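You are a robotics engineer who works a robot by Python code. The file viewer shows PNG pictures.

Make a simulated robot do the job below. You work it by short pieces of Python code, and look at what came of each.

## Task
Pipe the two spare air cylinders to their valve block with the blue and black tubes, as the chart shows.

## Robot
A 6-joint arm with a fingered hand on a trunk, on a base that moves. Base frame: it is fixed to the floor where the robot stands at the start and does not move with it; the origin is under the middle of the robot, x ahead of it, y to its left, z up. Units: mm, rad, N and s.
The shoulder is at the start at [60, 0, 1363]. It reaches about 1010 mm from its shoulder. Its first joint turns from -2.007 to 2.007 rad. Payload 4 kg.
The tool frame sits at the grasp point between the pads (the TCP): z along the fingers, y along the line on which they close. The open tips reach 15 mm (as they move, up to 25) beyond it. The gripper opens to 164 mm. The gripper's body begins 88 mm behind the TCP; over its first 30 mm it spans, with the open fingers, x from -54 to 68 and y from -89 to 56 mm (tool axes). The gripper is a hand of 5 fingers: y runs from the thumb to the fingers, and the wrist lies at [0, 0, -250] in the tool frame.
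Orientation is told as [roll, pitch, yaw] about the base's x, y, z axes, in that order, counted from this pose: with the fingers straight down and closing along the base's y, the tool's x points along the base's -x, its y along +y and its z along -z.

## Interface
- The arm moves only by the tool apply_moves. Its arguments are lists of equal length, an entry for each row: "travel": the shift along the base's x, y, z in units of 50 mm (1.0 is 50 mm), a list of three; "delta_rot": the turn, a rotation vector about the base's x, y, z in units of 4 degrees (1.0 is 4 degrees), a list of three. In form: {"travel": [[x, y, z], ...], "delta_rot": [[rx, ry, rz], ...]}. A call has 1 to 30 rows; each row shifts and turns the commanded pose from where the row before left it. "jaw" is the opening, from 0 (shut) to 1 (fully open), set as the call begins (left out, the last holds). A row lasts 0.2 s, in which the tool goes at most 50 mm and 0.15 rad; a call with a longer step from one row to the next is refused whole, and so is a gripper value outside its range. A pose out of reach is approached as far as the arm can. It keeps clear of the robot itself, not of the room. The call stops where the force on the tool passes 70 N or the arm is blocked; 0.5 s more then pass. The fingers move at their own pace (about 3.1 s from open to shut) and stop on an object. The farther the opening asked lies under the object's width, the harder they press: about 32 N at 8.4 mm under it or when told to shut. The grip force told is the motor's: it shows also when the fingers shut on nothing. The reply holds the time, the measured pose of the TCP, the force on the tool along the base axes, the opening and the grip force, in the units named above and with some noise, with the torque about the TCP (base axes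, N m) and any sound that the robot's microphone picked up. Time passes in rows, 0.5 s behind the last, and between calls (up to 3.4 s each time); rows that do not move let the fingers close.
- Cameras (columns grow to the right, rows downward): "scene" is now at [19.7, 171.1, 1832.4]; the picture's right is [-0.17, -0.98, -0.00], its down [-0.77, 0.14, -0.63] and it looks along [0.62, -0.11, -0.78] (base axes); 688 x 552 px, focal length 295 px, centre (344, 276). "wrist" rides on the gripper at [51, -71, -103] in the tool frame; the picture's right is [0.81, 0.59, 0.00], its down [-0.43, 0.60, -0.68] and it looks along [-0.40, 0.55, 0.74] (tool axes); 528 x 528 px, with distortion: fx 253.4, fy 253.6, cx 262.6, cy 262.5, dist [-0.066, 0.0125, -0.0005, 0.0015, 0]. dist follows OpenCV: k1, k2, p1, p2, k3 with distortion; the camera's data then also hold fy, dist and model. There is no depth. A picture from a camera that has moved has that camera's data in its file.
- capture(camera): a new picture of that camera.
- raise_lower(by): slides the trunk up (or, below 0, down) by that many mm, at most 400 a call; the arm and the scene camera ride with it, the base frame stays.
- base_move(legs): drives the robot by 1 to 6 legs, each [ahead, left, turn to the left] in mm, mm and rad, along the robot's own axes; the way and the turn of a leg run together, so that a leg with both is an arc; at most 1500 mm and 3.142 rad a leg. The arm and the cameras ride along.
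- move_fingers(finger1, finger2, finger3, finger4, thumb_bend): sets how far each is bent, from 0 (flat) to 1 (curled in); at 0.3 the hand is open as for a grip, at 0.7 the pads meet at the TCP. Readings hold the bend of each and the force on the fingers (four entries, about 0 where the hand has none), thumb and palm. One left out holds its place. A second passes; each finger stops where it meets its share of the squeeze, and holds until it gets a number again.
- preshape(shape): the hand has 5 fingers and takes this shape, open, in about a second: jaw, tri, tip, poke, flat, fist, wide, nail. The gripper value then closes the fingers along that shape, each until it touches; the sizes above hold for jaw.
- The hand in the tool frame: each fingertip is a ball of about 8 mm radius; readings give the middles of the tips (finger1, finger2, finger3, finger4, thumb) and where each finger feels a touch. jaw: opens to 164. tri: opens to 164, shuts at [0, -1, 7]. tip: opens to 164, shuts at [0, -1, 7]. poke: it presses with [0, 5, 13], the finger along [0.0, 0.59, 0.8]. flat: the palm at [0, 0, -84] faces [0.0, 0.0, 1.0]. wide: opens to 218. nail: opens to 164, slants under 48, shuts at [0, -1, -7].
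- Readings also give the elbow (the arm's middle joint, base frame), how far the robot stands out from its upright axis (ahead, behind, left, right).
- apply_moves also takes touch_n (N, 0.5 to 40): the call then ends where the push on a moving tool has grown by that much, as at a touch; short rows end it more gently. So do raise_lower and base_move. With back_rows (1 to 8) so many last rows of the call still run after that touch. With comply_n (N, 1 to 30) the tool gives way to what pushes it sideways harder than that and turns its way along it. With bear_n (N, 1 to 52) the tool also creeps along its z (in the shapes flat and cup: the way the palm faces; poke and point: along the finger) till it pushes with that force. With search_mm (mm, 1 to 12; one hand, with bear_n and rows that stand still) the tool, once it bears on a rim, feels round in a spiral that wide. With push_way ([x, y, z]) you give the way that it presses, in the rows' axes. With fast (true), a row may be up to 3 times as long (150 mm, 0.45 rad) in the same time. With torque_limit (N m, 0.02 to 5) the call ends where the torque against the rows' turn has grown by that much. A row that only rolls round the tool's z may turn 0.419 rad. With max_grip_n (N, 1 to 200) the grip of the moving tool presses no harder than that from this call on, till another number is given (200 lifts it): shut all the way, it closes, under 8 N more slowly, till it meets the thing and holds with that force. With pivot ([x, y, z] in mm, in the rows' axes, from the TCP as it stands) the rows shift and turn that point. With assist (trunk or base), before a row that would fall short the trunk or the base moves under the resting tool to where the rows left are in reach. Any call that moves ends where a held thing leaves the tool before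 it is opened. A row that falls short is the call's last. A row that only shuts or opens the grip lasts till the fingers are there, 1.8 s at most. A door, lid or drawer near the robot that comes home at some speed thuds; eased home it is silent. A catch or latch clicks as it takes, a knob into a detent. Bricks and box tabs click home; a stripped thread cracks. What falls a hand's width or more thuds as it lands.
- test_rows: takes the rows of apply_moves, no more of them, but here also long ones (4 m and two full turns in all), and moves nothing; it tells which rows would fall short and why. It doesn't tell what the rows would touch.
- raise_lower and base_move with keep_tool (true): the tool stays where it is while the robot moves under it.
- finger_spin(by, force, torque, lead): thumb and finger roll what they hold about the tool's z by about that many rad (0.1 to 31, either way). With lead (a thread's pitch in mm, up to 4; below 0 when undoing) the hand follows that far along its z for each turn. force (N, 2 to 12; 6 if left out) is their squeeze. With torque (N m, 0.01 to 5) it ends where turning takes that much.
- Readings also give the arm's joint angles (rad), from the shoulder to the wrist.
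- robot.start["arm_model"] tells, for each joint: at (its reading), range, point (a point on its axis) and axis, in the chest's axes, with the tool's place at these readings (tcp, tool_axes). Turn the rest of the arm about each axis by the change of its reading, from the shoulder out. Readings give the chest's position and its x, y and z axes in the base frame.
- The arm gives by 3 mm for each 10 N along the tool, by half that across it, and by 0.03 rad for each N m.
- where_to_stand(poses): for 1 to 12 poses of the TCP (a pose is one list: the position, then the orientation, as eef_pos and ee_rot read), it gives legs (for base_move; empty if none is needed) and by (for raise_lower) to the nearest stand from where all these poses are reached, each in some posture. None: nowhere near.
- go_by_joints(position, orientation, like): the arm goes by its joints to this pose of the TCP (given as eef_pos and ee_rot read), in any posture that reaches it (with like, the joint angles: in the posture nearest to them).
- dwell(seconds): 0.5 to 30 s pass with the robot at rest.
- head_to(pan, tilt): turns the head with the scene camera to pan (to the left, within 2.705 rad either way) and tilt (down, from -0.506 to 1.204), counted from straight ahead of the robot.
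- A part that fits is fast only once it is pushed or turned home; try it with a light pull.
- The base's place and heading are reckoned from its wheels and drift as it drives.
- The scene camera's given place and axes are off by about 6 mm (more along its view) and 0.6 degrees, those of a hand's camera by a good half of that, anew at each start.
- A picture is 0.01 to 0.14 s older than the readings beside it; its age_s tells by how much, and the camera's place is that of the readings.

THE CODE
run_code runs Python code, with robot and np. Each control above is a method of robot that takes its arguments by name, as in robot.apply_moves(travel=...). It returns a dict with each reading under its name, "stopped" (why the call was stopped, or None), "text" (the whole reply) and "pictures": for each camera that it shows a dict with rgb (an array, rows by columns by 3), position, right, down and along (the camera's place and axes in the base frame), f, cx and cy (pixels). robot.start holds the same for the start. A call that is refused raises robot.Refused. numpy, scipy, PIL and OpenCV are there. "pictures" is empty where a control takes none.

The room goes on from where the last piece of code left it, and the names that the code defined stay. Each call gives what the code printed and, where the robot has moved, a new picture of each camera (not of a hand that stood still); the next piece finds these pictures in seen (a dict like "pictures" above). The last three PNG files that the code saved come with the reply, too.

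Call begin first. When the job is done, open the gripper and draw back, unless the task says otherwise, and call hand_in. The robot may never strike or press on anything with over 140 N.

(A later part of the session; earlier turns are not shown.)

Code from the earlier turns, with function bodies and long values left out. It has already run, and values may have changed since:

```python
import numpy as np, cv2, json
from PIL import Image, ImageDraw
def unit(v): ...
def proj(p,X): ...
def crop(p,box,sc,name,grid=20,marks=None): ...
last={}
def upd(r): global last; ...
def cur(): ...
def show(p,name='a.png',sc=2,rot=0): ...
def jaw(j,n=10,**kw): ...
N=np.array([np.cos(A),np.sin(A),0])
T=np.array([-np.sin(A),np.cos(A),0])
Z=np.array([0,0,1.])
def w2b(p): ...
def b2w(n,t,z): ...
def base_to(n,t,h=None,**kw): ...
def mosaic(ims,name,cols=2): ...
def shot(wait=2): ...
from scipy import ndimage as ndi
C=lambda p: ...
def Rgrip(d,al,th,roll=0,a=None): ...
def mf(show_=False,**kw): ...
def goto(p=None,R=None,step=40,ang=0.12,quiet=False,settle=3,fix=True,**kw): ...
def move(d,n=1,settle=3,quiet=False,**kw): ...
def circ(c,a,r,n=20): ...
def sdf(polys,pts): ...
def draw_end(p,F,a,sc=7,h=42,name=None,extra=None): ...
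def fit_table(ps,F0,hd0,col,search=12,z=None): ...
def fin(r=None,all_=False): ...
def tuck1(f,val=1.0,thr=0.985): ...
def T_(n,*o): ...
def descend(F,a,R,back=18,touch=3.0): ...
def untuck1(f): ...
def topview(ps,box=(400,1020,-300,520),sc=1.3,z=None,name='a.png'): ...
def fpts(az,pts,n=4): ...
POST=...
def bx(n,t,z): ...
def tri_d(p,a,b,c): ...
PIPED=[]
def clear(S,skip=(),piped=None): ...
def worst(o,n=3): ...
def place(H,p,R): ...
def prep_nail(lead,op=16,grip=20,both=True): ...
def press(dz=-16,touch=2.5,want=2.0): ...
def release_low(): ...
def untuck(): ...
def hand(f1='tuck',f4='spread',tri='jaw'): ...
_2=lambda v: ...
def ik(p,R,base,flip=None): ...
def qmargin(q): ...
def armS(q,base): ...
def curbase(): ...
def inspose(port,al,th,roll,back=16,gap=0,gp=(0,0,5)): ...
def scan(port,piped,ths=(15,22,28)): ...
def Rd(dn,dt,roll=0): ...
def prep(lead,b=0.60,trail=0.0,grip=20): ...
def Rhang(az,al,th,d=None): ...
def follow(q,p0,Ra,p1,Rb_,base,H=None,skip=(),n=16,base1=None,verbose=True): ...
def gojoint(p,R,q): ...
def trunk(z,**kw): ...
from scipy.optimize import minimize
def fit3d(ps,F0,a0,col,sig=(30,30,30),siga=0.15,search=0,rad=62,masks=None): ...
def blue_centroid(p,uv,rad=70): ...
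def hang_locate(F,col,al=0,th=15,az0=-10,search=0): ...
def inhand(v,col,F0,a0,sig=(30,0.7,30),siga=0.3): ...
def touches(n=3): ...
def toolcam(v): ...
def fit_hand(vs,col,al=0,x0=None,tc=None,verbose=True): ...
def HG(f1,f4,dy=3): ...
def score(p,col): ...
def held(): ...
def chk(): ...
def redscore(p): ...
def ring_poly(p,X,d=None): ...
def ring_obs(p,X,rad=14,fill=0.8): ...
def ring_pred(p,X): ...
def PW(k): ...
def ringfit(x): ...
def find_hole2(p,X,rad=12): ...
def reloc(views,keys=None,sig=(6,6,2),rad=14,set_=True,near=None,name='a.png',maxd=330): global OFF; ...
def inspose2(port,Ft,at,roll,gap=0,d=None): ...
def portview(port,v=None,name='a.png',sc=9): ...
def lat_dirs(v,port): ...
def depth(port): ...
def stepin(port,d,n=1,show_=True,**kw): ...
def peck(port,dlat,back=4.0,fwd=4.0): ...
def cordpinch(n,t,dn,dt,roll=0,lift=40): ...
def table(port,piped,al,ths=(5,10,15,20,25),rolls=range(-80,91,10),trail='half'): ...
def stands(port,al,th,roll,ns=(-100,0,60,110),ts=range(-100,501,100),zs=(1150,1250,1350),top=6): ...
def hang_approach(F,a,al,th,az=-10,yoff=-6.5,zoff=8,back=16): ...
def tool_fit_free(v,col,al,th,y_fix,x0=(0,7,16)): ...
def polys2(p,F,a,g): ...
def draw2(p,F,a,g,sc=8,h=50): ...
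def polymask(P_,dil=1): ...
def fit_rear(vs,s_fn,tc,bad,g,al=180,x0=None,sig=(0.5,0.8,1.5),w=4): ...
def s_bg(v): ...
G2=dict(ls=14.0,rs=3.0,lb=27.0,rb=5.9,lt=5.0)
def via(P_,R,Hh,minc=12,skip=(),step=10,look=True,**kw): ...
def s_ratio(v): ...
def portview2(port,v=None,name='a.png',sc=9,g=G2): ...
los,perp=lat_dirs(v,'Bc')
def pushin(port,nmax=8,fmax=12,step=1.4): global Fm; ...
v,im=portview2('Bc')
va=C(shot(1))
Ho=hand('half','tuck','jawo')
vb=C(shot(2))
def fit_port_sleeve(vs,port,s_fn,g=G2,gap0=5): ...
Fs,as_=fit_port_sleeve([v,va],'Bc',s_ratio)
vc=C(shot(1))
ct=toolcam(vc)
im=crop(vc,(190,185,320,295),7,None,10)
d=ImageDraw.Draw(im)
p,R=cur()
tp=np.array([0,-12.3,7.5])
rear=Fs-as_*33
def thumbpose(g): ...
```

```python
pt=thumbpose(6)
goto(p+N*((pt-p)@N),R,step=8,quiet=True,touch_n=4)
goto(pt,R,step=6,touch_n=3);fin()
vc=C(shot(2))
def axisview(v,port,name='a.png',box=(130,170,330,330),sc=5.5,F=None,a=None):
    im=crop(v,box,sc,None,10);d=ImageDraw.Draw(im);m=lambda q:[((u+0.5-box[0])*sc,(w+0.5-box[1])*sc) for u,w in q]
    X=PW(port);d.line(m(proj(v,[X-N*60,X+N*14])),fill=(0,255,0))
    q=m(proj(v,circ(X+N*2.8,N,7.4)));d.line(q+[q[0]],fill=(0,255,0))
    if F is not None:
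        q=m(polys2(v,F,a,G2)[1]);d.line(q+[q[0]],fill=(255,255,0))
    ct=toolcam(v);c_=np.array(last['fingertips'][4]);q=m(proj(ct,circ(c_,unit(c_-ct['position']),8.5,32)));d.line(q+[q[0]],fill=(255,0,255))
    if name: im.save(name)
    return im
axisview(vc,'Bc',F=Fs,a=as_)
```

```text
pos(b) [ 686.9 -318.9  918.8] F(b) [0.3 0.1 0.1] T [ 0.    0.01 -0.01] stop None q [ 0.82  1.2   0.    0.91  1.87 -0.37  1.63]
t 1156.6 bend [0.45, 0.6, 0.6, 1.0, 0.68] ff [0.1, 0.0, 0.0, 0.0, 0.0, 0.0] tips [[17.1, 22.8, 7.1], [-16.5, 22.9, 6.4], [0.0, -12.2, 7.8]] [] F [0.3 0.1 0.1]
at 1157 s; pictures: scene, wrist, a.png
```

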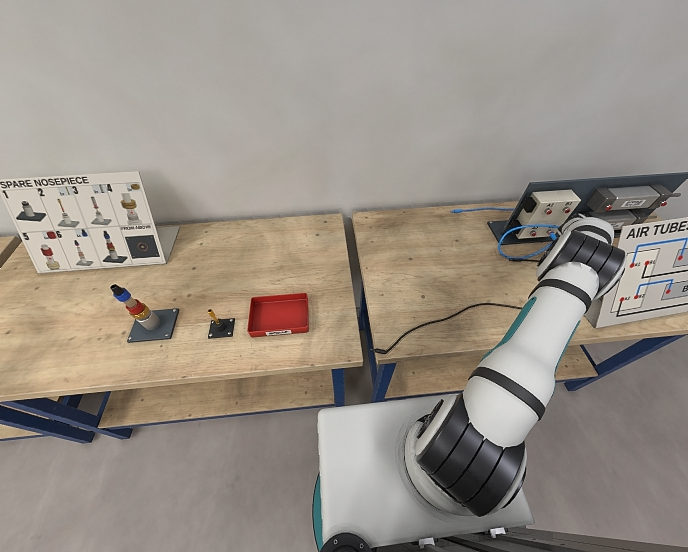

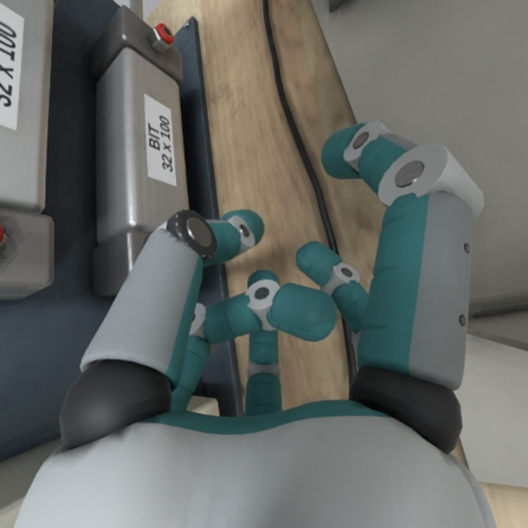

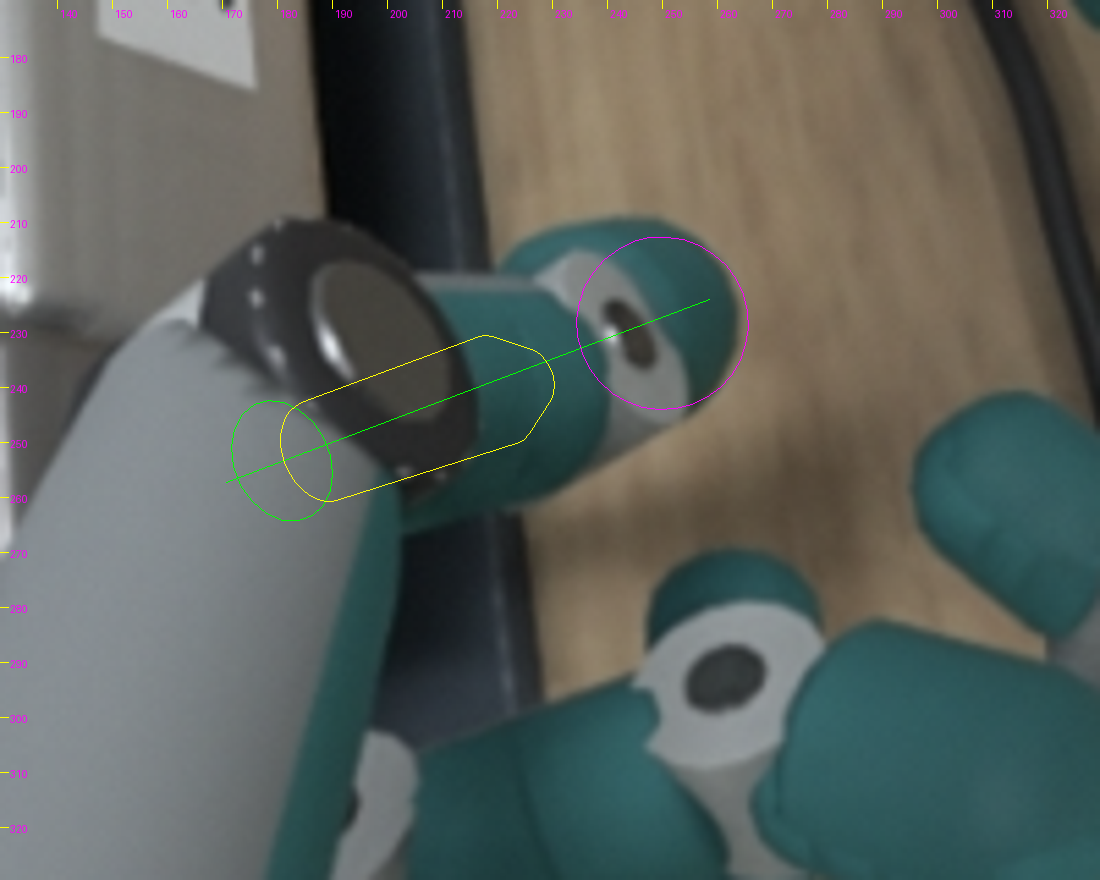

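```python
def tch():
    l=[l for l in last['text'].split('\n') if l.startswith('touch')]
    return json.loads(l[0][6:].replace('-,','null,').replace('-]','null]')) if l else None
for i in range(8):
    Fm,snd,r=stepin('Bc',N*1.5)
    if abs(Fm[0])>2 or snd: break
fin(all_=True);t_=tch()
if t_ and t_[4]: print('contact dir (bench)',w2b(R@(np.array(t_[4])-last['fingertips'][4])))
```

```text
tip [-20.9  14.7 -16.4] F [-0.1  0.2  0.3] lat(los,perp) [-0.4 -0.1] ff [0.1, 0.0, 0.0]  
tip [-18.9  14.2 -15.7] F [-0.2  0.3 -0. ] lat(los,perp) [-0.1 -0.3] ff [0.1, 0.0, 0.1]  
tip [-18.1  15.6 -15.8] F [ 0.5 -0.   0.2] lat(los,perp) [-0.2  0. ] ff [0.0, 0.0, 0.1]  
tip [-16.5  15.2 -17.2] F [ 0.1 -0.  -0.1] lat(los,perp) [0.1 0. ] ff [0.1, 0.0, 0.0]  
tip [-15.8  14.8 -16.6] F [ 0.3  0.2 -0.1] lat(los,perp) [ 0.1 -0.2] ff [0.0, 0.0, 0.1]  
tip [-14.5  15.7 -15.5] F [-1.2 -0.3  0.4] lat(los,perp) [-0.3  0.4] ff [0.0, 0.1, 0.5]  
tip [-13.5  17.1 -17.6] F [-3.3 -0.1  0.5] lat(los,perp) [-0.4  0.2] ff [0.0, 0.0, 1.5]  
t 1166.0 bend [0.45, 0.6, 0.6, 1.0, 0.66] ff [0.1, 0.0, 0.0, 0.1, 1.5, 0.1] tips [[57.6, -18.7, 7.4], [17.1, 22.8, 7.1], [-16.5, 22.9, 6.4], [19.3, 6.4, -47.2], [-0.3, -13.4, 4.8]] ['touch: [-, -, -, -, [-6.8, -14.7, 6.9]]'] F [-3.3 -0.1  0.5] 
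contact dir (bench) [ 6.88 -0.87  0.47]
at 1166 s; pictures: scene, wrist
```

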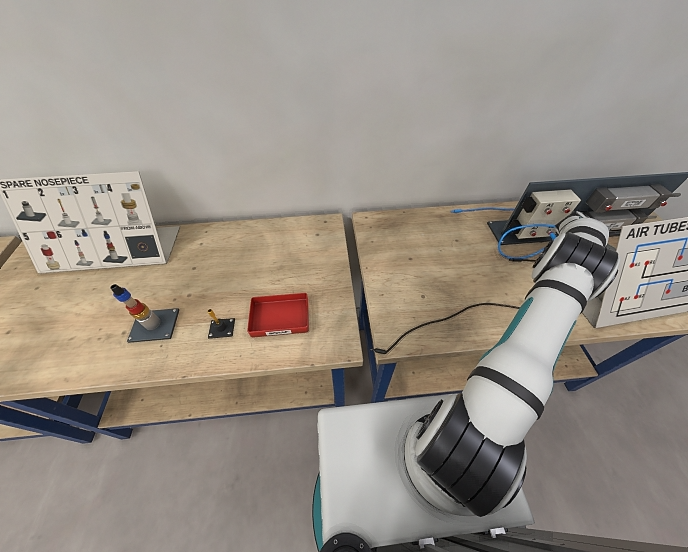

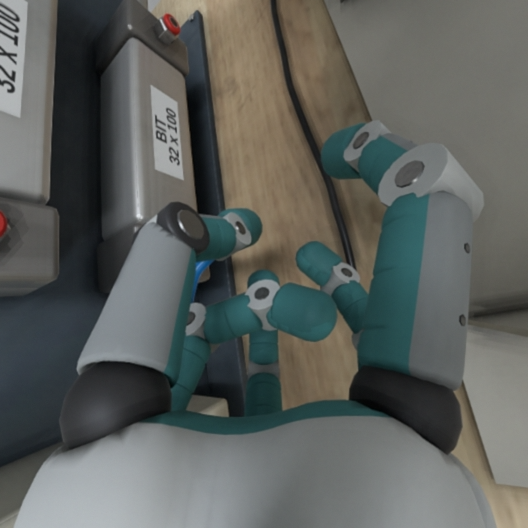

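```python
for i in range(10):
    Fm,snd,r=stepin('Bc',N*1.2)
    t_=tch();print('    thumb',last['fingertips'][4],t_[4] if t_ else None, w2b(R@(np.array(t_[4])-last['fingertips'][4])).round(1) if t_ and t_[4] else '')
    if abs(Fm[0])>20 or snd or not t_ or abs(Fm[0])<2: break
```

```text
tip [-12.8  16.8 -16. ] F [-3.5  1.  -0.8] lat(los,perp) [ 0.6 -1.1] ff [0.1, 0.0, 6.1]  
    thumb [0.2, -12.5, 4.9] [-5.9, -15.7, 10.3] [ 7.4 -4.6  0.1]
tip [-11.7  15.6 -16.3] F [-6.2  1.9 -1.7] lat(los,perp) [ 1.2 -2.2] ff [0.1, 0.0, 6.3]  
    thumb [0.4, -9.1, 5.9] [-5.2, -11.7, 11.0] [ 6.8 -4.2 -0.3]
tip [-11.4  16.7 -17.7] F [-7.6  1.8 -0.9] lat(los,perp) [ 0.5 -1.9] ff [0.0, 0.1, 9.1]  
    thumb [0.1, -9.4, 7.0] [-4.6, -14.5, 12.0] [ 6.1 -5.8  1.7]
tip [-10.8  15.2 -17.2] F [-8.1  1.4 -0.8] lat(los,perp) [ 0.5 -1.5] ff [0.0, 0.0, 8.9]  
    thumb [-0.4, -11.6, 3.2] [-5.0, -15.1, 9.7] [ 6.3 -6.  -0.4]
tip [-10.7  15.7 -17.6] F [-10.1   2.5  -0.1] lat(los,perp) [-0.5 -2.5] ff [0.1, 0.0, 13.1]  
    thumb [0.3, -12.6, 4.8] [-4.9, -15.7, 11.5] [ 6.9 -5.8 -0.8]
tip [ -9.8  14.1 -17.5] F [-12.2   3.   -1.2] lat(los,perp) [ 0.5 -3.2] ff [0.0, 0.0, 11.5]  
    thumb [0.2, -7.8, 4.2] [-5.1, -11.7, 11.5] [ 7.1 -6.7 -0.5]
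tip [ -8.8  13.9 -16. ] F [-12.4   2.9  -1.1] lat(los,perp) [ 0.4 -3. ] ff [0.1, 0.1, 13.4]  
    thumb [-0.2, -6.1, 5.9] [-4.8, -10.8, 12.3] [ 6.3 -6.6  0.6]
tip [ -7.4  14.7 -18.8] F [-13.4   3.3  -1.2] lat(los,perp) [ 0.5 -3.5] ff [0.0, 0.0, 14.8] ['heard: snap'] 
    thumb [-0.1, -9.8, 5.4] [-4.8, -14.3, 10.1] [ 6.  -5.2  1.4]
at 1179 s; pictures: scene, wrist
```

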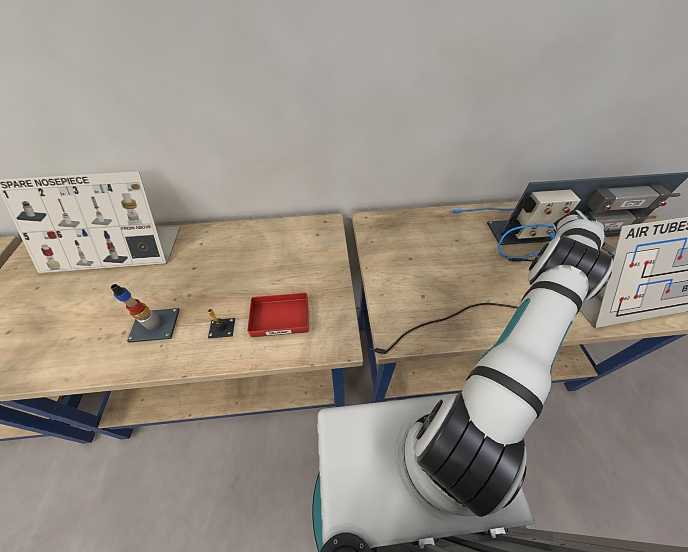

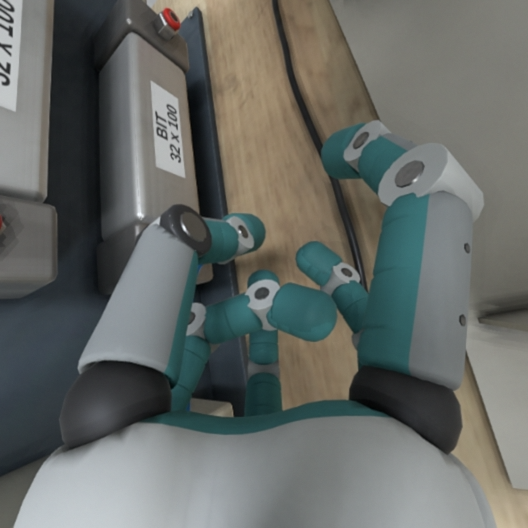

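```python
move(-N*10,3,quiet=True)
mf(thumb_bend=0.58);mf(thumb_bend=0.58);fin()
PIPED.append('Bc')
p,R=cur()
pg=PW('Bc')+b2w(0,-1,-3)-N*19-R@np.array([0,3,6.5])
goto(pg-R[:,2]*22-N*((pg-p)@N-6),R,step=8,quiet=True,touch_n=4)
goto(pg-R[:,2]*22,R,step=8,quiet=True,touch_n=4)
va=C(shot(2));axisview(va,'Bc',box=(170,160,340,300),sc=6.5)
```

```text
t 1182.2 bend [0.45, 0.6, 0.6, 1.0, 0.57] ff [0.0, 0.1, 0.0, 0.0, 0.0, 0.1] tips [[17.1, 22.8, 7.1], [-16.5, 22.9, 6.4], [-0.2, -34.3, 7.5]] [] F [ 0.2 -0.  -0.2]
at 1186 s; pictures: scene, wrist, a.png
```

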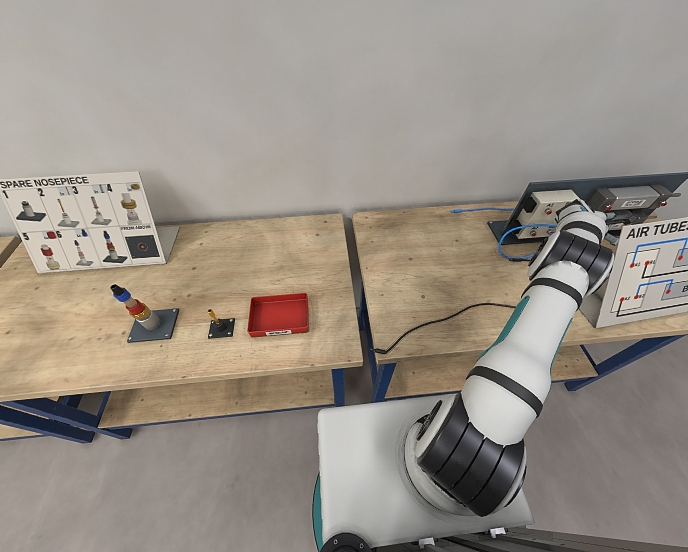

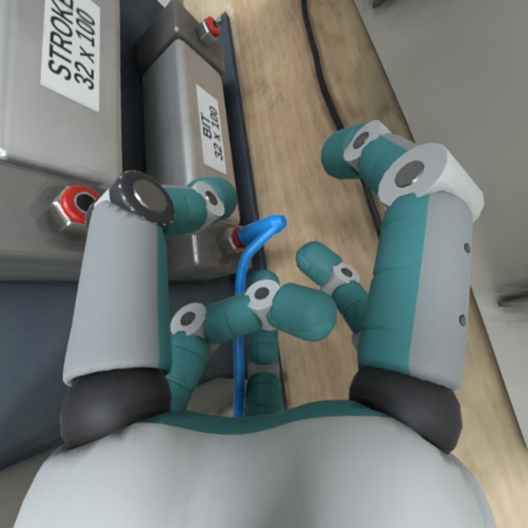

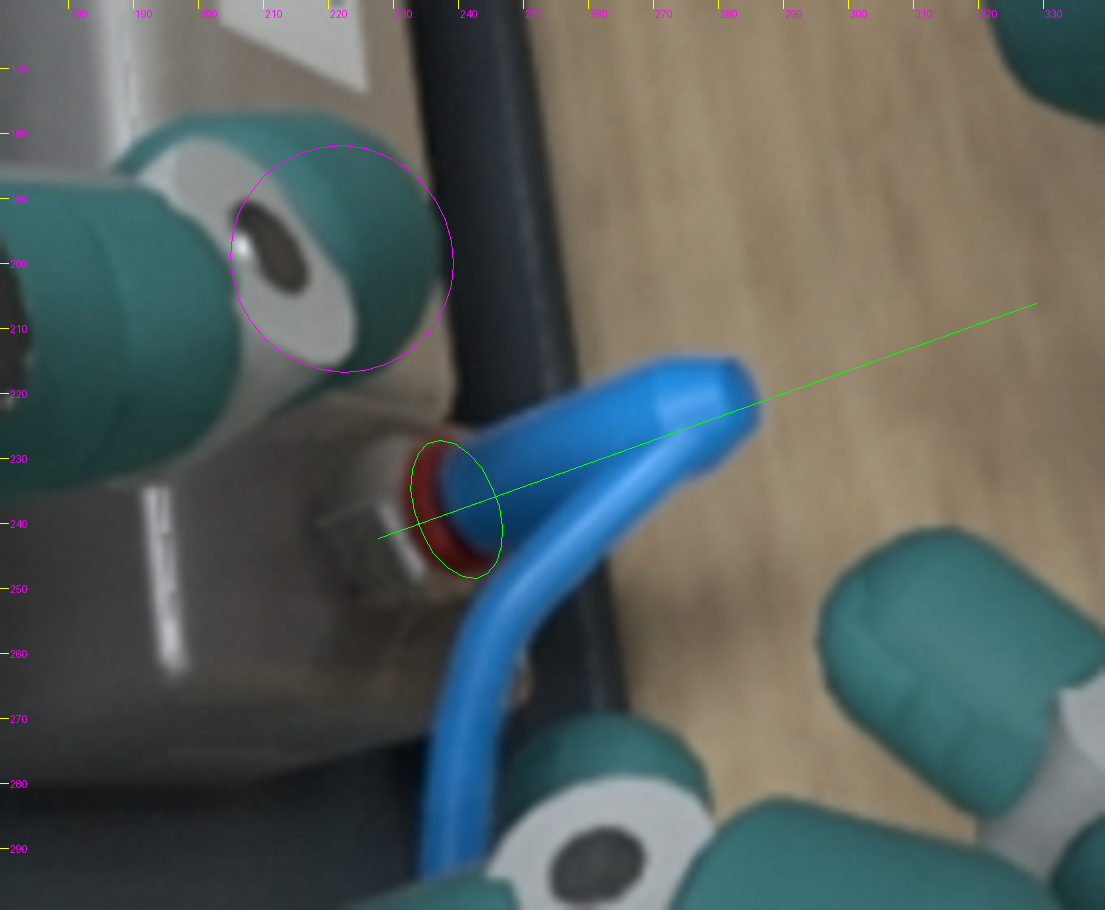

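```python
def via0(P_,R,Hh,minc=12,skip=(),step=12,**kw):
    p,Ra=cur();P_=np.array(P_,float);q_,m_,c_=follow(np.array(last['joint angles']),p,Ra,P_,R,curbase(),Hh,skip=skip)
    assert c_>minc and m_>0.03,(c_,m_)
    r=goto(P_,R,step=step,quiet=True,**kw);assert not r['stopped'],r['text']
    Fm=w2b(r.get('mean force',r['contact_force']))
    if np.linalg.norm(Fm)>1.2: print('  force',Fm)
p,R=cur()
via0(p-N*13,R,Ho,minc=5,skip=('Bc',))
via0(b2w(699,-290,965),R,Ho,minc=8)
via0(b2w(699,-255,990),R,Ho,minc=8);va=C(shot(1))
via0(b2w(698,-200,1022),R,Ho,minc=10)
via0(b2w(680,-150,1035),R,Ho);vb=C(shot(1))
via0(b2w(640,-40,1060),R,Ho);vc=C(shot(1))
mosaic([Image.fromarray(x['rgb']) for x in (va,vb,vc)],'a.png',3)
```

```text
q [ 0.79  1.19  0.    0.87  1.98 -0.41  1.52] margin 0.75 jump 0.01 [('B1', 12.0), ('block', 15.0), ('cylB', 18.6)]
  q [ 0.78  1.08  0.    1.02  1.88 -0.41  1.64] margin 0.82 jump 0.01 [('Bc', 5.7), ('B1', 20.1), ('block', 24.9)]
Traceback (most recent call last):
  File "code131", line 9, in <module>
    via0(b2w(699,-290,965),R,Ho,minc=8)
    ~~~~^^^^^^^^^^^^^^^^^^^^^^^^^^^^^^^
  File "code131", line 3, in via0
    assert c_>minc and m_>0.03,(c_,m_)
           ^^^^^^^^^^^^^^^^^^^
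AssertionError: (np.float64(5.727638586252478), np.float64(0.8191720753431122))
at 1188 s; pictures: scene, wrist
```

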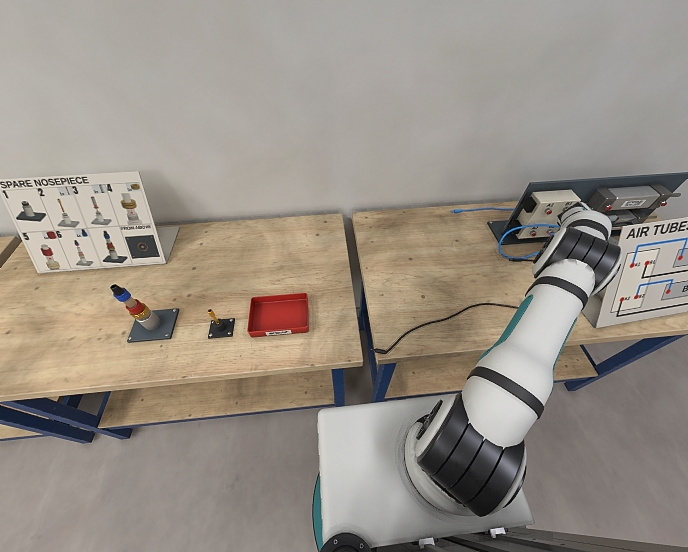

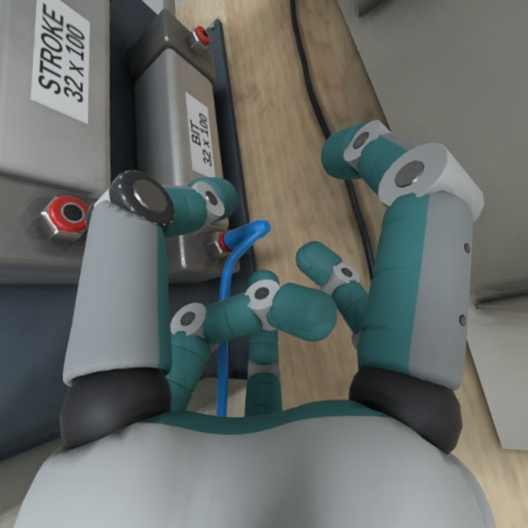

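```python
via0(b2w(699,-290,965),R,Ho,minc=5)
via0(b2w(699,-255,990),R,Ho,minc=8);va=C(shot(1))
via0(b2w(698,-200,1022),R,Ho,minc=10)
via0(b2w(680,-150,1035),R,Ho);vb=C(shot(1))
via0(b2w(640,-40,1060),R,Ho);vc=C(shot(1))
mosaic([Image.fromarray(x['rgb']) for x in (va,vb,vc)],'a.png',3)
```

```text
q [ 0.78  1.08  0.    1.02  1.88 -0.41  1.64] margin 0.82 jump 0.01 [('Bc', 5.7), ('B1', 20.1), ('block', 24.9)]
  q [ 0.74  0.96  0.    1.18  1.8  -0.43  1.75] margin 0.98 jump 0.01 [('B1', 17.3), ('block', 27.3), ('chart2', 27.4)]
  q [ 0.68  0.81  0.    1.37  1.74 -0.47  1.85] margin 0.94 jump 0.01 [('B1', 17.8), ('A1', 23.3), ('block', 25.9)]
  q [ 0.63  0.68  0.    1.57  1.64 -0.5   2.  ] margin 0.91 jump 0.01 [('A1', 22.8), ('B1', 23.1), ('chart2', 32.3)]
  q [ 0.5   0.42  0.    1.91  1.57 -0.6   2.18] margin 0.65 jump 0.03 [('A1', 39.1), ('chart2', 48.1), ('block', 53.6)]
at 1203 s; pictures: scene, wrist, a.png
```

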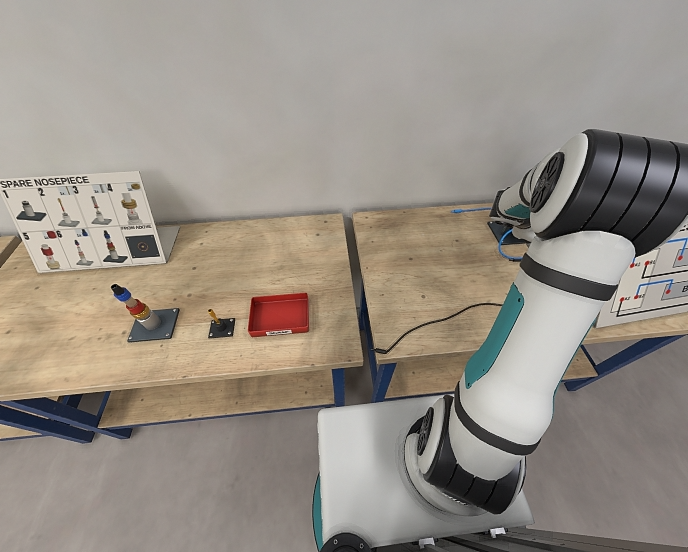

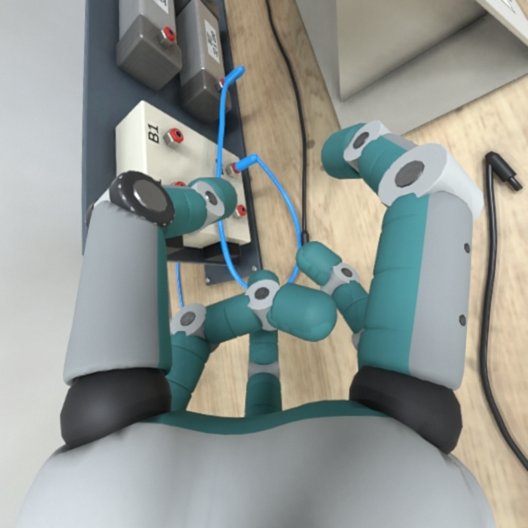

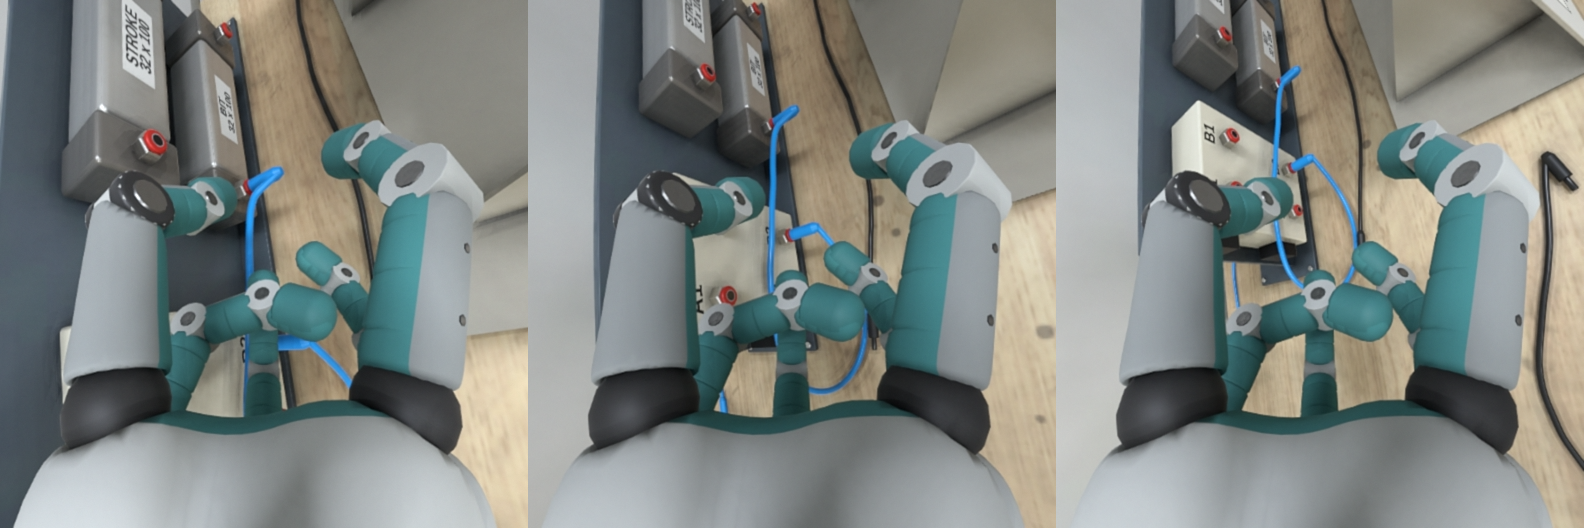

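```python
p,R=cur();q=np.array(last['joint angles'])
via0(b2w(600,30,1040),R,Ho)
base_to(60,250,keep_tool=True)
trunk(1250,keep_tool=True)
R2=Rd(0,1,15);p2=b2w(600,0,1020)
print(w2b(R2[:,2]),[x.round(2) for x in ik(p2,R2,curbase())],last['joint angles'])
```

```text
q [ 0.41  0.32  0.    2.14  1.47 -0.67  2.39] margin 0.42 jump 0.02 [('chart2', 104.8), ('sol1', 112.1), ('block', 114.0)]
base (array([ 62.21, 244.04]), 0.103) None tcp [ 600.88   28.83 1040.6 ]
[ 0.26 -0.   -0.97] [array([ 0.53,  0.47,  0.  ,  1.97,  0.29,  0.49, -0.78]), array([ 0.53,  0.47,  0.  ,  1.97, -2.85, -0.49,  2.36])] [0.051, 0.524, 0.0, 2.176, 1.545, -0.874, 2.712]
at 1211 s; pictures: scene, wrist
```

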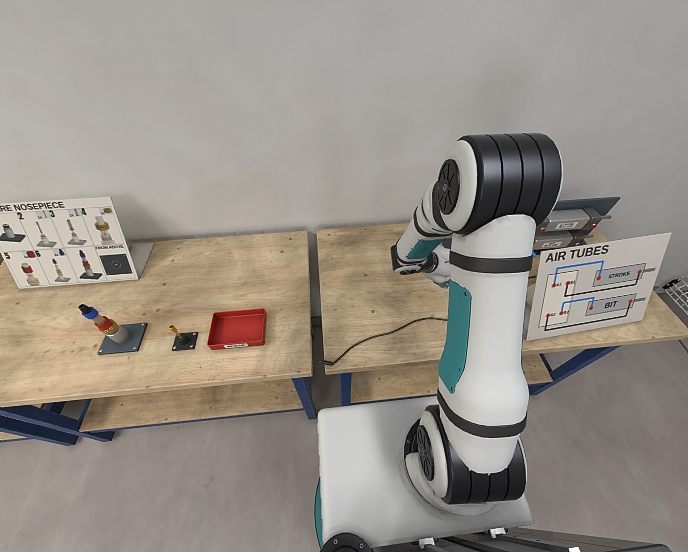

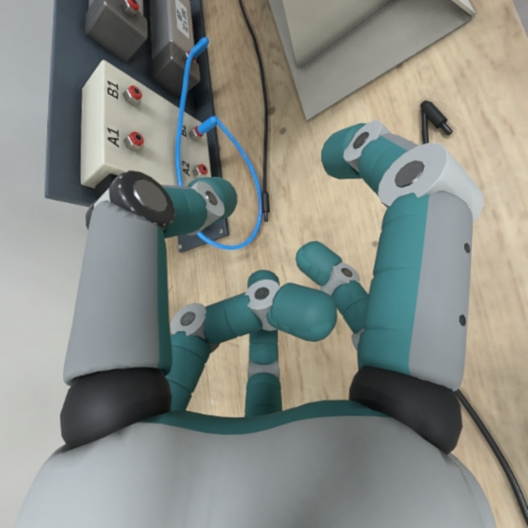

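```python
vA=C(shot(1))
p2=b2w(590,30,1040)
gojoint(p2,R2,ik(p2,R2,curbase())[0])
untuck();upd(robot.preshape(shape='nail'));jaw(22/164,14,max_grip_n=5);fin(all_=True)
HN=np.vstack([fpts(54,POST['nail']),fpts(126,POST['nail']),fpts(270,POST['tnail']),fpts(-18,POST['spread']),fpts(198,POST['spread'])]+[fpts(az,[(42,-95,14),(34,-125,18),(16,-155,20)]) for az in (54,126,198,270,342)]+[np.array([[0,0,-112,42],[0,0,-140,42],[0,0,-165,34],[0,0,-190,38],[0,0,-215,42],[0,0,-250,52],[52,-72,-106,19]]),np.linspace([52,-72,-112,11],[22,-30,-165,11],5)])
via0(b2w(650,-40,990),R2,HN);vB=C(shot(2))
via0(b2w(690,10,990),R2,HN);vC=C(shot(2))
mosaic([Image.fromarray(x['rgb']) for x in (vA,vB,vC)],'b.png',3)
topview([vA,vB,vC],box=(600,850,-250,100),sc=1.5,name=None)
mosaic(topview([vA,vB,vC],box=(600,850,-250,100),sc=1.5,name=None),'a.png',3)
```

```text
pos(b) [ 590.5   29.7 1040.4] F(b) [ 0.1 -0.  -0.4] T [-0.02  0.    0.01] stop None q [ 0.49  0.38  0.    2.05  0.25  0.5  -0.7 ]
t 1228.1 bend [0.0, 0.71, 0.71, 0.0, 0.59] ff [0.0, 0.0, 0.1, 0.0, 0.1, 0.0] tips [[111.7, -35.4, -9.9], [11.4, 14.4, -8.6], [-11.1, 14.9, -7.8], [-112.5, -37.5, -10.9], [-0.5, -18.7, -7.1]] [] F [-0.   0.1  0. ] 
  q [ 0.55  0.65  0.    1.75  0.27  0.53 -0.78] margin 0.52 jump 0.02 [('chart2', 68.3), ('block', 79.1), ('A1', 80.7)]
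  q [ 0.43  0.68  0.    1.71  0.22  0.53 -0.62] margin 0.81 jump 0.01 [('sol1', 69.0), ('block', 73.7), ('chart2', 78.0)]
at 1235 s; pictures: scene, wrist, b.png, a.png
```

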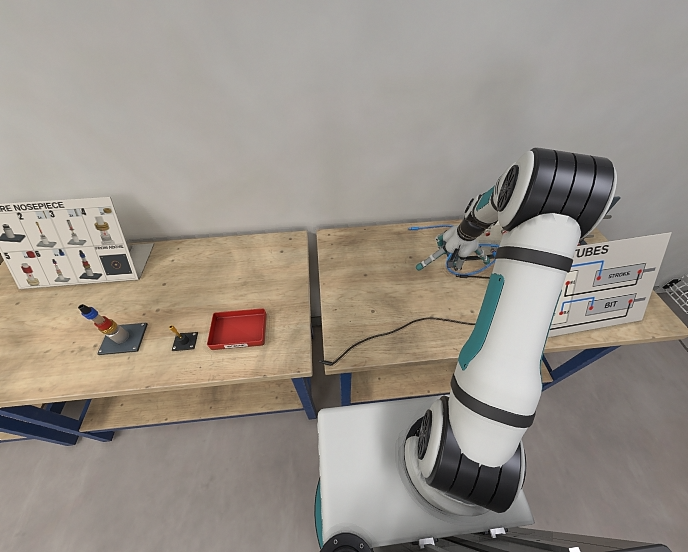

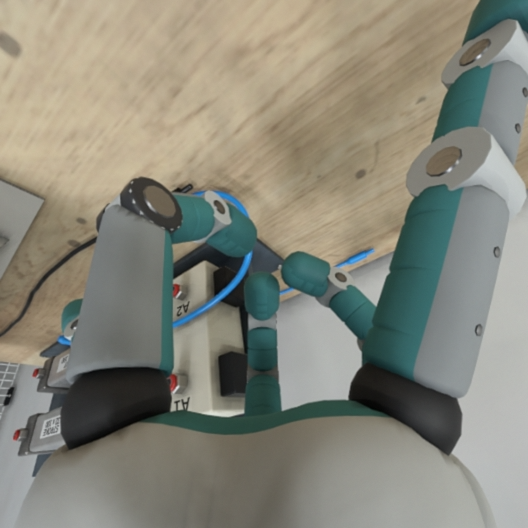

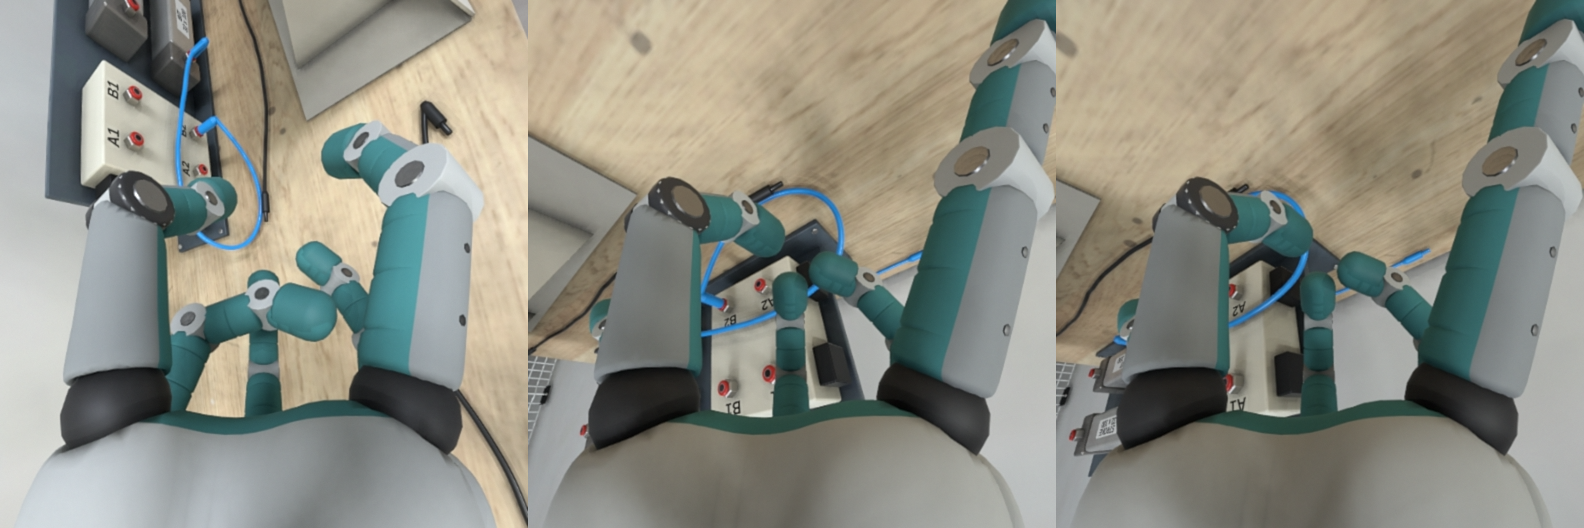

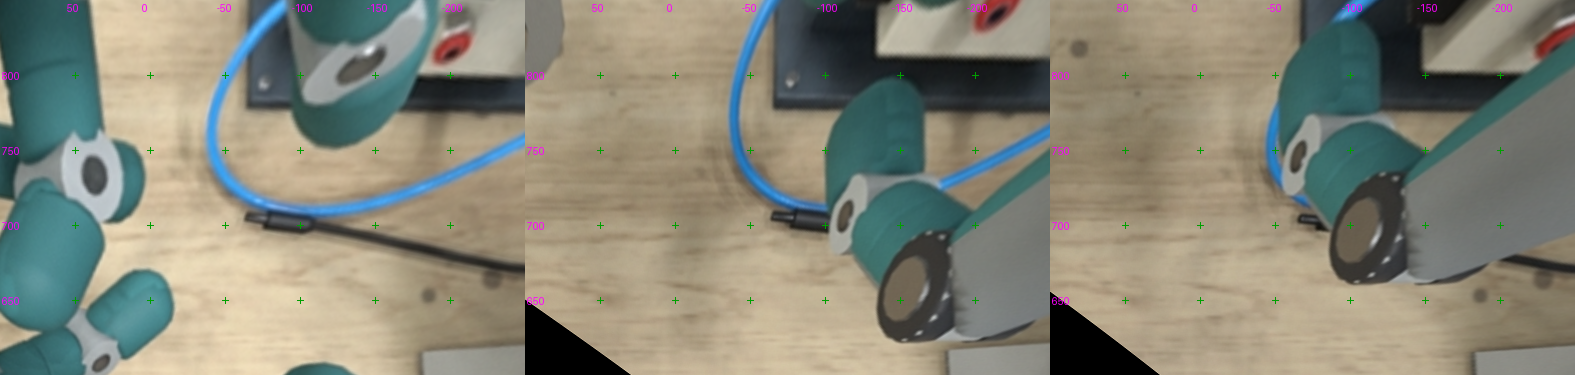

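```python
Fk,ak=fit_table([vA,vB],b2w(703,-78,0),np.arctan2(*b2w(0.08,1,0)[[1,0]]),'K',search=4)
print(w2b(Fk),w2b(ak));mosaic([draw_end(x,Fk,ak,7,40) for x in (vA,vB)],'a.png',2)
reloc([vA,vB,vC],name=None)
for roll in (0,6,10):
    for back in (10,15):
        R=Rgrip(ak,0,0,roll);pp=Fk-ak*back;pp[2]=851
        q_=ik(pp,R,curbase())[0];print(roll,back,q_.round(2),worst(clear(np.vstack([place(HN,pp,R),armS(q_,curbase())])),5))
```

```text
[702.45 -77.44 855.8 ] [0.14 0.99 0.  ]
offset [-1.5 -7.3  1.3] sd [1.1 1.2 0.7] [(0, 'A1', [0.5, -0.9]), (1, 'A1', [-0.1, 0.7]), (1, 'B1', [0.1, 1.0]), (1, 'A2', [-0.0, -0.3]), (2, 'A1', [0.6, -0.7]), (2, 'A2', [0.4, -0.3])]
0 10 [ 0.52  1.2   0.    1.1  -0.    0.85 -0.39] [('A2', 0.0), ('table', 0.5), ('block', 13.7), ('sol2', 15.6), ('A1', 19.6)]
0 15 [ 0.52  1.2   0.    1.09 -0.    0.85 -0.39] [('A2', 0.2), ('table', 0.5), ('block', 14.4), ('sol2', 14.6), ('A1', 17.4)]
6 10 [ 0.53  1.14  0.    1.23  0.07  0.68 -0.45] [('table', -0.9), ('A2', 7.7), ('block', 19.7), ('cb2', 20.9), ('sol2', 22.6)]
6 15 [ 0.54  1.14  0.    1.22  0.07  0.69 -0.46] [('table', -0.9), ('A2', 7.6), ('cb2', 19.8), ('block', 20.3), ('sol2', 21.4)]
10 10 [ 0.54  1.1   0.    1.31  0.13  0.57 -0.52] [('table', -3.5), ('A2', 12.3), ('cb2', 20.2), ('block', 22.9), ('sol2', 25.4)]
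10 15 [ 0.55  1.11  0.    1.3   0.13  0.58 -0.52] [('table', -3.5), ('A2', 12.4), ('cb2', 19.1), ('block', 23.6), ('sol2', 24.3)]
at 1235 s; pictures: a.png
```

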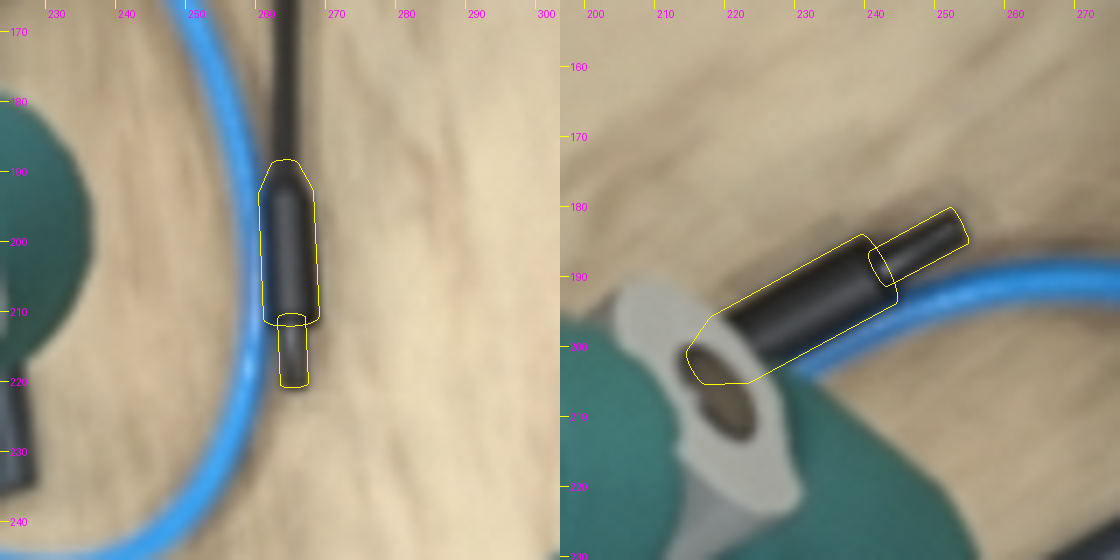

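```python
from scipy.interpolate import CubicSpline
R6=Rgrip(ak,0,0,6)
via0(b2w(660,-70,930),R6,HN);vD=C(shot(2))
print([w2b(x['position']).round() for x in (vA,vB,vC,vD)])
def blue_dt(p):
    im=p['rgb'].astype(float);m=((im[...,2]-im[...,1])>28)&((im[...,2]-im[...,0])>70)
    from skimage.morphology import skeletonize
    return m
def centre_cost(p):
    im=p['rgb'].astype(float);m=((im[...,2]-im[...,1])>28)&((im[...,2]-im[...,0])>70)
    return ndi.distance_transform_edt(~m)-ndi.distance_transform_edt(m),m
cs=[centre_cost(x) for x in (vA,vB,vC,vD)]
for t_ in (-50,-70,-90,-110,-130,-150,-170):
    nn,zz=np.meshgrid(np.arange(680,760,1.),np.arange(852,935,1.));X=np.array([b2w(a,t_,b) for a,b in zip(nn.ravel(),zz.ravel())]);c=0
    for p_,(dt,m) in zip((vA,vB,vC,vD),cs):
        uv=proj(p_,X);d_=ndi.map_coordinates(dt,[uv[:,1],uv[:,0]],order=1,mode='nearest');c=c+np.minimum(d_,2)
    i=np.argsort(c)[:3];print(t_,[(nn.ravel()[j],zz.ravel()[j],round(c[j],1)) for j in i])
show(vD,'a.png',2)
```

```text
q [ 0.54  0.87  0.    1.51  0.07  0.67 -0.46] margin 0.75 jump 0.02 [('A1', 53.3), ('block', 55.4), ('sol1', 56.5)]
[array([ 527.,   58., 1157.]), array([ 554.,   11., 1073.]), array([ 594.,   61., 1075.]), array([ 587.,   -6., 1029.])]
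-50 [(np.float64(732.0), np.float64(855.0), np.float64(-10.2)), (np.float64(733.0), np.float64(854.0), np.float64(-10.1)), (np.float64(731.0), np.float64(856.0), np.float64(-10.0))]
-70 [(np.float64(718.0), np.float64(852.0), np.float64(-8.6)), (np.float64(719.0), np.float64(852.0), np.float64(-8.5)), (np.float64(718.0), np.float64(853.0), np.float64(-8.4))]
-90 [(np.float64(700.0), np.float64(870.0), np.float64(-3.1)), (np.float64(699.0), np.float64(871.0), np.float64(-3.1)), (np.float64(703.0), np.float64(866.0), np.float64(-2.7))]
-110 [(np.float64(703.0), np.float64(864.0), np.float64(-1.3)), (np.float64(702.0), np.float64(865.0), np.float64(-1.2)), (np.float64(702.0), np.float64(866.0), np.float64(-1.2))]
-130 [(np.float64(683.0), np.float64(913.0), np.float64(-3.5)), (np.float64(682.0), np.float64(916.0), np.float64(-3.4)), (np.float64(684.0), np.float64(911.0), np.float64(-3.3))]
-150 [(np.float64(700.0), np.float64(891.0), np.float64(-5.1)), (np.float64(701.0), np.float64(888.0), np.float64(-5.1)), (np.float64(700.0), np.float64(890.0), np.float64(-5.0))]
-170 [(np.float64(697.0), np.float64(934.0), np.float64(-5.7)), (np.float64(697.0), np.float64(933.0), np.float64(-5.7)), (np.float64(697.0), np.float64(932.0), np.float64(-5.7))]
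at 1238 s; pictures: scene, wrist, a.png
```

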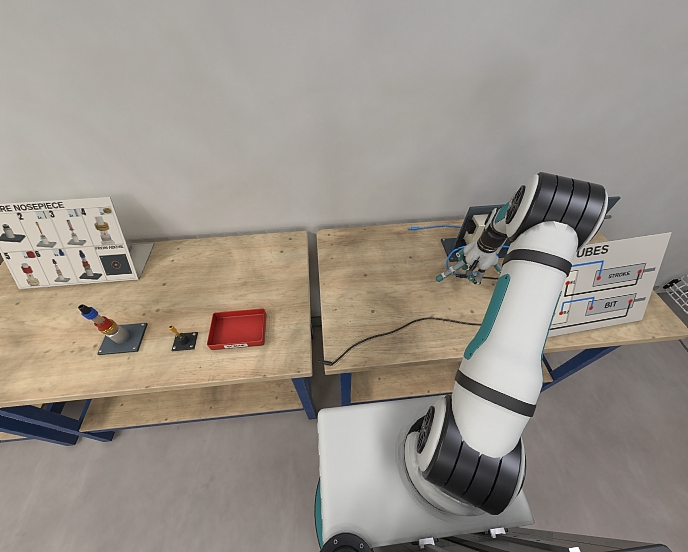

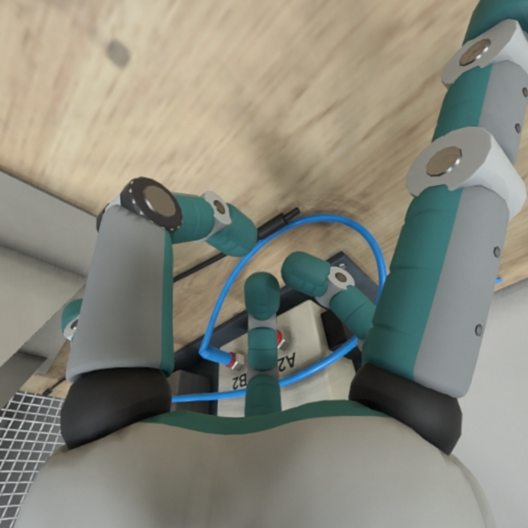

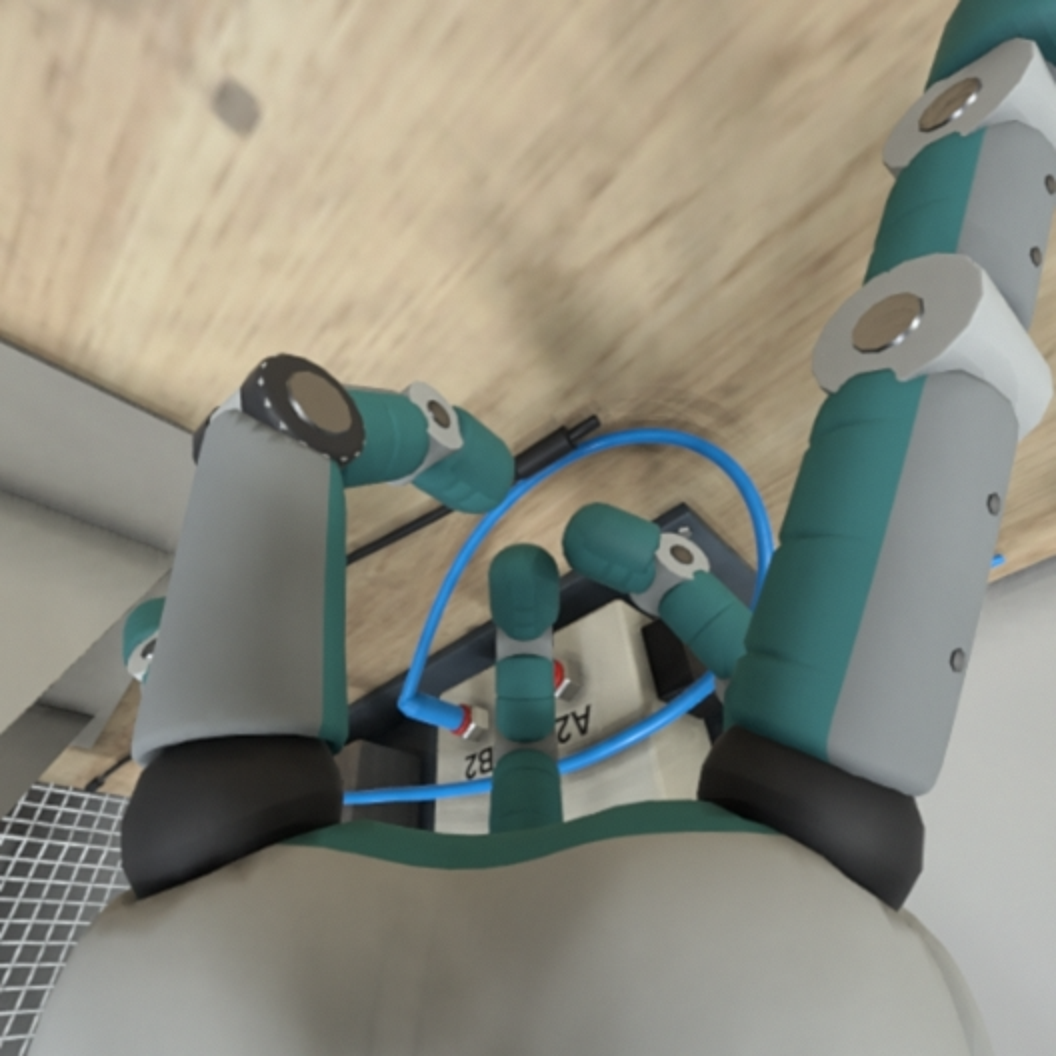

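```python
mosaic(topview([vA,vD],box=(620,780,-260,-40),sc=3.4,name=None),'a.png',2)
for dn in (0.15,0.05,-0.05):
    R=Rd(dn,1,6)
    for P_ in ((665,-130,880),(665,-130,861),(692,-130,861),(692,-130,850)):
        pp=b2w(*P_);q_=ik(pp,R,curbase())[0];o=clear(np.vstack([place(HN,pp,R),armS(q_,curbase())]),skip=('table',));print(dn,P_,worst(o,4))
```

```text
0.15 (665, -130, 880) [('gusL', 11.8), ('B2', 15.5), ('cb2', 23.2), ('chart2', 24.9)]
0.15 (665, -130, 861) [('cb2', 4.2), ('gusL', 10.1), ('B2', 16.8), ('chart2', 23.5)]
0.15 (692, -130, 861) [('B2', 9.9), ('A2', 12.4), ('cb2', 12.5), ('block', 21.2)]
0.15 (692, -130, 850) [('cb2', 7.4), ('B2', 9.7), ('A2', 13.0), ('block', 21.2)]
0.05 (665, -130, 880) [('gusL', 13.9), ('B2', 16.3), ('cb2', 23.2), ('chart2', 23.2)]
0.05 (665, -130, 861) [('cb2', 4.2), ('gusL', 10.2), ('B2', 17.2), ('chart2', 21.4)]
0.05 (692, -130, 861) [('B2', 12.4), ('A2', 16.1), ('cb2', 21.0), ('block', 23.5)]
0.05 (692, -130, 850) [('B2', 12.2), ('A2', 16.6), ('cb2', 17.5), ('block', 23.5)]
-0.05 (665, -130, 880) [('B2', 18.0), ('gusL', 21.2), ('chart2', 21.8), ('cb2', 25.2)]
-0.05 (665, -130, 861) [('cb2', 8.4), ('gusL', 16.5), ('B2', 18.4), ('chart2', 19.4)]
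-0.05 (692, -130, 861) [('B2', 15.3), ('A2', 15.6), ('block', 23.5), ('A1', 26.2)]
-0.05 (692, -130, 850) [('B2', 14.9), ('A2', 16.1), ('block', 23.5), ('cb2', 28.3)]
at 1238 s; pictures: a.png
```

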